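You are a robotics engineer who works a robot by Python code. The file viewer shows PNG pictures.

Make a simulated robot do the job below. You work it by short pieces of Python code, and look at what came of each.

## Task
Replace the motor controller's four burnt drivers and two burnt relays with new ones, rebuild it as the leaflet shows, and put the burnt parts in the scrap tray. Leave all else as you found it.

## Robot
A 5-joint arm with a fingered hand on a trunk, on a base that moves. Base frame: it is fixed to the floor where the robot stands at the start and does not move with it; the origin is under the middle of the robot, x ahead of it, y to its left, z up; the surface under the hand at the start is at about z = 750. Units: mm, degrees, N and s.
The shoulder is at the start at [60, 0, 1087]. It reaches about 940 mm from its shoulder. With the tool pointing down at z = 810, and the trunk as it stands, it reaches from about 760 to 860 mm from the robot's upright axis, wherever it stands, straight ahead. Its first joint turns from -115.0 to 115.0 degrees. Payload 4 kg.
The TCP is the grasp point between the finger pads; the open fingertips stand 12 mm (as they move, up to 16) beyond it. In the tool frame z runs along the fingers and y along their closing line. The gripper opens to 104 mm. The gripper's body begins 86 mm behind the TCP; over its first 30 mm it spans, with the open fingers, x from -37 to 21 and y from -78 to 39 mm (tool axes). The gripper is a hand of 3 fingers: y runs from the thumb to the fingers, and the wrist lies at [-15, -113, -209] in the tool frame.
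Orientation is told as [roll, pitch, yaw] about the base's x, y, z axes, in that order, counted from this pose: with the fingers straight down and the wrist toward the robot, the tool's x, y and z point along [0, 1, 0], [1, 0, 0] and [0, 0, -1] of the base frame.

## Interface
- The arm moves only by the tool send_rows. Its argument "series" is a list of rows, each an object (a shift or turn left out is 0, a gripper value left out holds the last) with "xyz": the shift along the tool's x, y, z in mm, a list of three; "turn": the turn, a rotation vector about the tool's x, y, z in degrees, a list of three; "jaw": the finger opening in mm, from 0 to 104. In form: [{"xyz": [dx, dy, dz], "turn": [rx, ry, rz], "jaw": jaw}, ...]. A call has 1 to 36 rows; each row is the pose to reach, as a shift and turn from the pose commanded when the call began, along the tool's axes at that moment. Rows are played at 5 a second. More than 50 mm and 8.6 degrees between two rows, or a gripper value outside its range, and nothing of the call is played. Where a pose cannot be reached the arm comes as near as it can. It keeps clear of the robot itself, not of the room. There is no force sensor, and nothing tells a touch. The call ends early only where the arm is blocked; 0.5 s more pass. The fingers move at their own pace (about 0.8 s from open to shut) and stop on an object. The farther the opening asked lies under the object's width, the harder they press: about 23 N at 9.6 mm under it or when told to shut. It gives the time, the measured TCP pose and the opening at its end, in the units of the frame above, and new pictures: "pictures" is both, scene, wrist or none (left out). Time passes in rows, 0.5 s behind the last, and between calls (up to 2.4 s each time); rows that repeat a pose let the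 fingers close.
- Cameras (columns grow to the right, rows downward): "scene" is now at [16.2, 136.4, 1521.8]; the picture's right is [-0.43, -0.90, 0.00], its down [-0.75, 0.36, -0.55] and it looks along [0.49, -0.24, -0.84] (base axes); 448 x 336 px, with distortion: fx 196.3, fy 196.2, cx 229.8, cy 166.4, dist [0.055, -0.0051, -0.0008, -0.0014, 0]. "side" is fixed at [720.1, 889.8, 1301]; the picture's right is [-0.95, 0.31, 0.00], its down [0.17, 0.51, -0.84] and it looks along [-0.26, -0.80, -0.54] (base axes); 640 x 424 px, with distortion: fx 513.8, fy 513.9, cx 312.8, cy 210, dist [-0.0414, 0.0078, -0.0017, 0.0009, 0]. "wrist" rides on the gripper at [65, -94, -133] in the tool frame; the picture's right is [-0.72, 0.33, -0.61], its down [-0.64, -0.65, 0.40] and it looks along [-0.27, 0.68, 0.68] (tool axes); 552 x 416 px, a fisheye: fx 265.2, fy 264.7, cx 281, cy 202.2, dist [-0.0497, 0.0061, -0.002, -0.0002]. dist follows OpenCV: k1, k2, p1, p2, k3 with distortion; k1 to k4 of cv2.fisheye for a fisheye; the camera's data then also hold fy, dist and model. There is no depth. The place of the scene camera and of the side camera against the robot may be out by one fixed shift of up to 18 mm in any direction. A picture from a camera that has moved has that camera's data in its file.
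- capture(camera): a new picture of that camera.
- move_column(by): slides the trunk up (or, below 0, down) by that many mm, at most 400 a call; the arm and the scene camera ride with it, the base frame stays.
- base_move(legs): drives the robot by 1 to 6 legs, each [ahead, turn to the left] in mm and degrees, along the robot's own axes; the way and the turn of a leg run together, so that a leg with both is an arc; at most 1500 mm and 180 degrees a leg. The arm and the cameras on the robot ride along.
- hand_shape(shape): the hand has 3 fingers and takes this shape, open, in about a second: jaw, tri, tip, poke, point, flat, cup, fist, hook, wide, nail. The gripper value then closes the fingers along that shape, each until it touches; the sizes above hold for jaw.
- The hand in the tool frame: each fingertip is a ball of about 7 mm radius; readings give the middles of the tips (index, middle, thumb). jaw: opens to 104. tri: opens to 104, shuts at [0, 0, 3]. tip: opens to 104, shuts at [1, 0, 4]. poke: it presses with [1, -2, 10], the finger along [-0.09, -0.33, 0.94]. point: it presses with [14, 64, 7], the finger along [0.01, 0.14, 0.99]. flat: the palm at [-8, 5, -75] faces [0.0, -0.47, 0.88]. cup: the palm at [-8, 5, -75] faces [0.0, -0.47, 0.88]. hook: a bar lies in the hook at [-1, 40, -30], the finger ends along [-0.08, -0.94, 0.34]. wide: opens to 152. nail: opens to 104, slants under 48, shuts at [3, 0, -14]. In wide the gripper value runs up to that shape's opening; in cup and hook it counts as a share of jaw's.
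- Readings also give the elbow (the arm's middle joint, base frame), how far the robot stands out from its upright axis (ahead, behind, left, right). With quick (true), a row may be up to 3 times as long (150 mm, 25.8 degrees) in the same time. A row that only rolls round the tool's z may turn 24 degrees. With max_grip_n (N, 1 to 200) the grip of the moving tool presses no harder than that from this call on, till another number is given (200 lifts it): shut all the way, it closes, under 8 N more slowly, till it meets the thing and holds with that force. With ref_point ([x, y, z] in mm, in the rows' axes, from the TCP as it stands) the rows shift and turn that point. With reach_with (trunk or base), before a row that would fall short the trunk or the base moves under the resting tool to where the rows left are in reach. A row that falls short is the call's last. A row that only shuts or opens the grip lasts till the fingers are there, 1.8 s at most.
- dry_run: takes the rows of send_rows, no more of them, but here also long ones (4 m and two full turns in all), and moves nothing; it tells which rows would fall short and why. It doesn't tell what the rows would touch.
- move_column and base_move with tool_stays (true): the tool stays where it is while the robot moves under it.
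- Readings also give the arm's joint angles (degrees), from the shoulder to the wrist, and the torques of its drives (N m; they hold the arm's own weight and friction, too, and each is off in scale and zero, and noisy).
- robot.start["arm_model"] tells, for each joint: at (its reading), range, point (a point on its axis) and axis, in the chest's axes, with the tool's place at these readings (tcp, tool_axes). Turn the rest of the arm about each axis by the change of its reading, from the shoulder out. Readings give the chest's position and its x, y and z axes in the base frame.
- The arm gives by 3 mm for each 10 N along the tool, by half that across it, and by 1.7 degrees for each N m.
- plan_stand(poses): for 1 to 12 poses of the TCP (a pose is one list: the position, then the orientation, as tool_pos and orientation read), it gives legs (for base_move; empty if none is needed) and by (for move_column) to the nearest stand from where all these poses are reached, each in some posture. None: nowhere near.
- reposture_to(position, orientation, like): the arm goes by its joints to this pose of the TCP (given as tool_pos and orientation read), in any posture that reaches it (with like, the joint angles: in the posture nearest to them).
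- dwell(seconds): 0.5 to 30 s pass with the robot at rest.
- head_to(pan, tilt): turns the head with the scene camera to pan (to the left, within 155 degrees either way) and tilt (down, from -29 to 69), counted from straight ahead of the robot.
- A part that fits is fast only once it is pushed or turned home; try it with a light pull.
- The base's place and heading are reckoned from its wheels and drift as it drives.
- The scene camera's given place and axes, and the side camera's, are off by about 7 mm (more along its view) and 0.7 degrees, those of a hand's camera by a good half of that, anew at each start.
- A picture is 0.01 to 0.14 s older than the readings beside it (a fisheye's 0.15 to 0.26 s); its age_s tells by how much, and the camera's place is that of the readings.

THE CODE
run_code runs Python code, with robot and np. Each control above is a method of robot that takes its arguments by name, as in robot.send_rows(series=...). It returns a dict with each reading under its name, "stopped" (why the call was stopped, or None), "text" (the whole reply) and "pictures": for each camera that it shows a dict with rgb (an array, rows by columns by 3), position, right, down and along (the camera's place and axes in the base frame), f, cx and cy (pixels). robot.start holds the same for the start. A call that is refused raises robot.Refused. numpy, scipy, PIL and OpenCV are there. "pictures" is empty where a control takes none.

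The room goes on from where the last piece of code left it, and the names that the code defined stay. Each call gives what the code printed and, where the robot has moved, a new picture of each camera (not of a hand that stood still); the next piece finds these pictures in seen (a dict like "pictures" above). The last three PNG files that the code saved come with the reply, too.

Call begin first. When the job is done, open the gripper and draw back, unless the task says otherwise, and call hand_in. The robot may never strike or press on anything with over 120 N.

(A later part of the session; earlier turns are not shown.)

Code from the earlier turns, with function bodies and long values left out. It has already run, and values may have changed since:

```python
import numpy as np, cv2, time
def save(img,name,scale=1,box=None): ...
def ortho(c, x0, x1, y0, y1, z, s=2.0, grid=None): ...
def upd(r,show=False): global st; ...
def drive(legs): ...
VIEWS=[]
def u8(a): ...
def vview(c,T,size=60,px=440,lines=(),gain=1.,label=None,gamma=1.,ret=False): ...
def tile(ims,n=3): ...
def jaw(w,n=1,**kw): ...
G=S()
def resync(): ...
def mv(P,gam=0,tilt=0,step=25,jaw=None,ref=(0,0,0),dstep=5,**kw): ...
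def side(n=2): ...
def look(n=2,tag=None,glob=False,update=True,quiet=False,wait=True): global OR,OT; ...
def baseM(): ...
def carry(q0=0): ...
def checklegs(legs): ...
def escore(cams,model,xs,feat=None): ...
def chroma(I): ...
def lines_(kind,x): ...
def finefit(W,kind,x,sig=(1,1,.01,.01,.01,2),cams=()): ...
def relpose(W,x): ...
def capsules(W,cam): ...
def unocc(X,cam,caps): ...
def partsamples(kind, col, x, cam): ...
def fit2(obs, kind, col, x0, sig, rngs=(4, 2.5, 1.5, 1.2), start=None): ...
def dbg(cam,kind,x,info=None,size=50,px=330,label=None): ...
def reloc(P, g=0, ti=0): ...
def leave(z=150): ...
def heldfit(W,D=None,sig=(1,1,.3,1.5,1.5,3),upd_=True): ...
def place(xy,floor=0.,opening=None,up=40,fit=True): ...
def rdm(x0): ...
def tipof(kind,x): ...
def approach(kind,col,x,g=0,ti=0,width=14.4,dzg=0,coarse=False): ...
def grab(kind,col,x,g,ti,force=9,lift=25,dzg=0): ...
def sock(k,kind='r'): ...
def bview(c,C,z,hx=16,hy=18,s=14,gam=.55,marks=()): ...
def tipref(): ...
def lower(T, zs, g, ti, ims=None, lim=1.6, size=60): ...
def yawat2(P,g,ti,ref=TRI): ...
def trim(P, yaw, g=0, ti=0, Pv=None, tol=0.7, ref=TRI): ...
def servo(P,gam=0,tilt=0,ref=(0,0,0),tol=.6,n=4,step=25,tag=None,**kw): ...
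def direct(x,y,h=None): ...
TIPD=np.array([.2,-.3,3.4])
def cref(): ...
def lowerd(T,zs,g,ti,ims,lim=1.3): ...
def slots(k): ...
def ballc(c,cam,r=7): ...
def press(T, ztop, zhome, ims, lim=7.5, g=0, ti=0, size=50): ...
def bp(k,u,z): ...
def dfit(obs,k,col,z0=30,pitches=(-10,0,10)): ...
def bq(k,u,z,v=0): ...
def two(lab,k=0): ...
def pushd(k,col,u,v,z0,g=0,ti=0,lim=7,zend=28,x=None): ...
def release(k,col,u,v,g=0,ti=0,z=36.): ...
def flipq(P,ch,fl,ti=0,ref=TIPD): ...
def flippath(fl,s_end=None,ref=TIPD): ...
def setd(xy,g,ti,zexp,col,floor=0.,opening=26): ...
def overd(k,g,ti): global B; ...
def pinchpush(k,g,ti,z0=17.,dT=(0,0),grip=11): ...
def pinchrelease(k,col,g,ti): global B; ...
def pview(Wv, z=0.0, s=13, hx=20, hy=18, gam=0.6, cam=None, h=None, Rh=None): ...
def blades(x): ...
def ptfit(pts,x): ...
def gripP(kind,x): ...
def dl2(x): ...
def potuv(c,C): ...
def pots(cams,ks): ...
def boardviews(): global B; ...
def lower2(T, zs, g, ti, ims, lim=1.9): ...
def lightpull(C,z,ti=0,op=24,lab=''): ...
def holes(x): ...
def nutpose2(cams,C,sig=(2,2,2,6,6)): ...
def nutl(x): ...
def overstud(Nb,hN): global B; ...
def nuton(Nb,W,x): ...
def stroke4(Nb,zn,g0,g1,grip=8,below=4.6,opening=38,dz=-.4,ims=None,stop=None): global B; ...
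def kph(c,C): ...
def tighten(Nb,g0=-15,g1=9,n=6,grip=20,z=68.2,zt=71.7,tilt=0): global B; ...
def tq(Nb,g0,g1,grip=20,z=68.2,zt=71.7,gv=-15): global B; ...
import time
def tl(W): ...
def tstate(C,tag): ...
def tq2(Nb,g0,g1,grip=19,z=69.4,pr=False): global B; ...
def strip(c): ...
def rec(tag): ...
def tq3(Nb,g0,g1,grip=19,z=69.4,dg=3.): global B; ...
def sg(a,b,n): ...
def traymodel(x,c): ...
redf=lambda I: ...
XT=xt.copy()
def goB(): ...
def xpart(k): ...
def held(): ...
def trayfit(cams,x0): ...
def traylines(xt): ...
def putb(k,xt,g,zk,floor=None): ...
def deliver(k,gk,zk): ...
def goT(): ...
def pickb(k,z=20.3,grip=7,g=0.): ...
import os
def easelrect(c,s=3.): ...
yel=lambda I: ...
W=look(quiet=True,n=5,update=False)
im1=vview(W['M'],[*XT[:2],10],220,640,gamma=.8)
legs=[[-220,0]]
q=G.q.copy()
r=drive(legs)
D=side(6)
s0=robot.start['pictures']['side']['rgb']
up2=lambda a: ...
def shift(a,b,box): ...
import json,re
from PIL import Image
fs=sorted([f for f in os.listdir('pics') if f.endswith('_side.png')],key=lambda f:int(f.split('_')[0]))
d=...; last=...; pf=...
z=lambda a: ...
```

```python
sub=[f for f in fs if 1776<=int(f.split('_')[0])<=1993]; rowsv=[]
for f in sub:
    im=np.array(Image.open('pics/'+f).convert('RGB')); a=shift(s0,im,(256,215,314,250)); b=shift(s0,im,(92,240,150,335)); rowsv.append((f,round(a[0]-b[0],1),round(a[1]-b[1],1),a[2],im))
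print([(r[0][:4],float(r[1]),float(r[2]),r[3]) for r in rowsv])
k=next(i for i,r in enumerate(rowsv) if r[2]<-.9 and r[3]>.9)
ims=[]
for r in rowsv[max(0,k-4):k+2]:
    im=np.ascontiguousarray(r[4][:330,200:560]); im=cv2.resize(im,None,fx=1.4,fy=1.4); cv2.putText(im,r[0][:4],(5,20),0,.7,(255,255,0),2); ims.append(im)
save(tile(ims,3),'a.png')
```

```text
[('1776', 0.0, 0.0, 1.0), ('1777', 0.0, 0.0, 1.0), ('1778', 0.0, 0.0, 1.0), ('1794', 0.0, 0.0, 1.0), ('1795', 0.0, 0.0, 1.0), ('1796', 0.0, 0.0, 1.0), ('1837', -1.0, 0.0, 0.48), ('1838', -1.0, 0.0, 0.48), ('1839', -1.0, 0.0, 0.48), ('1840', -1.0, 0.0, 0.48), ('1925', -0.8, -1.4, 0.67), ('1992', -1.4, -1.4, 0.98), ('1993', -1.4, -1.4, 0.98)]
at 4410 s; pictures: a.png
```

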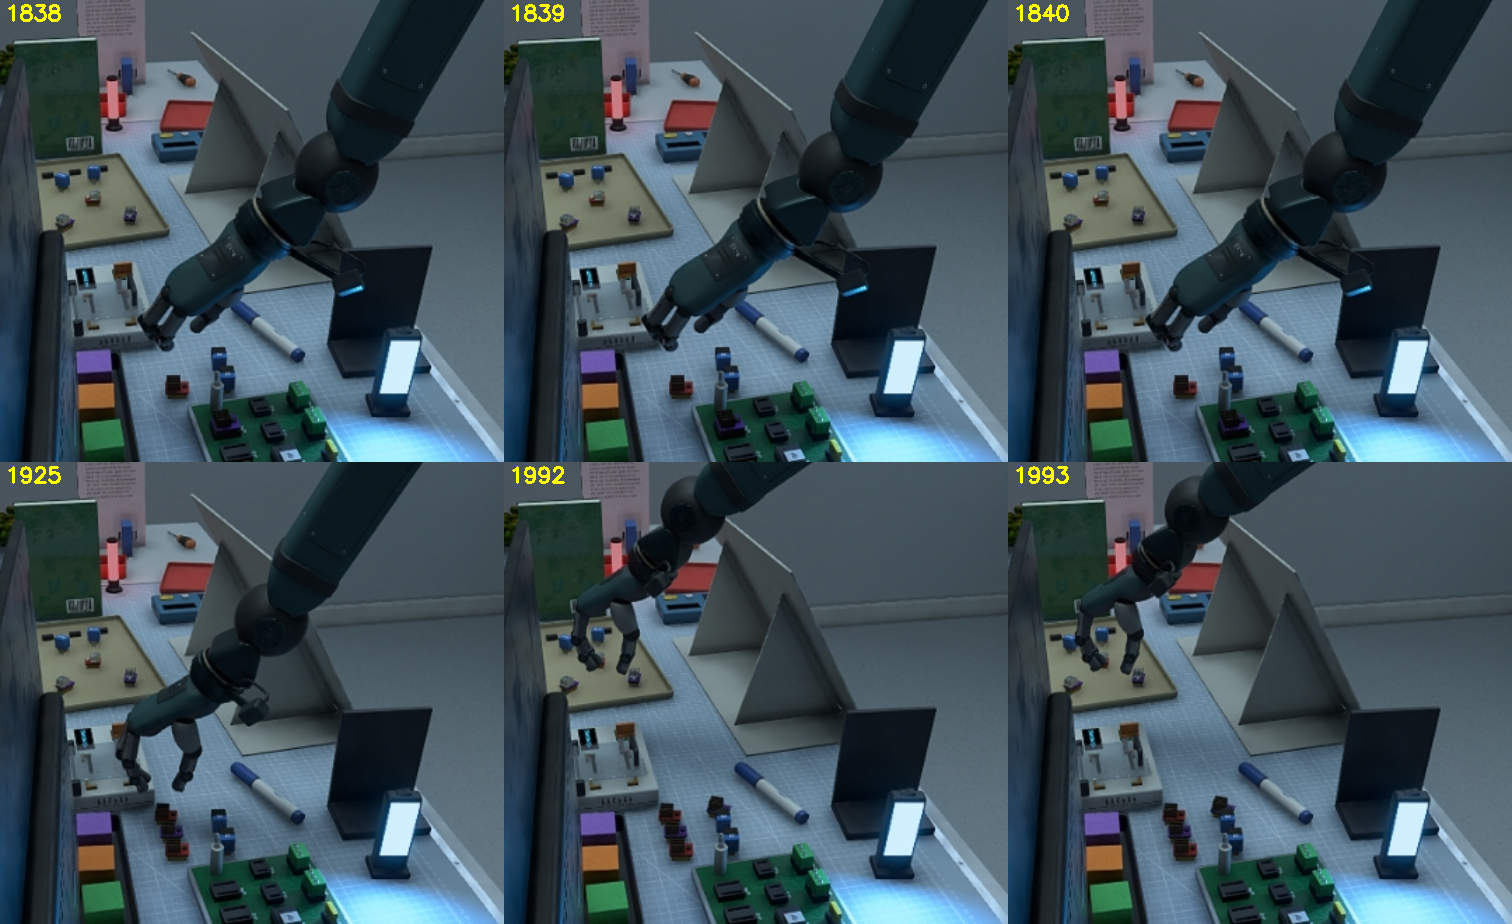

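Request:
hand_in()

```text
Handed in.
```

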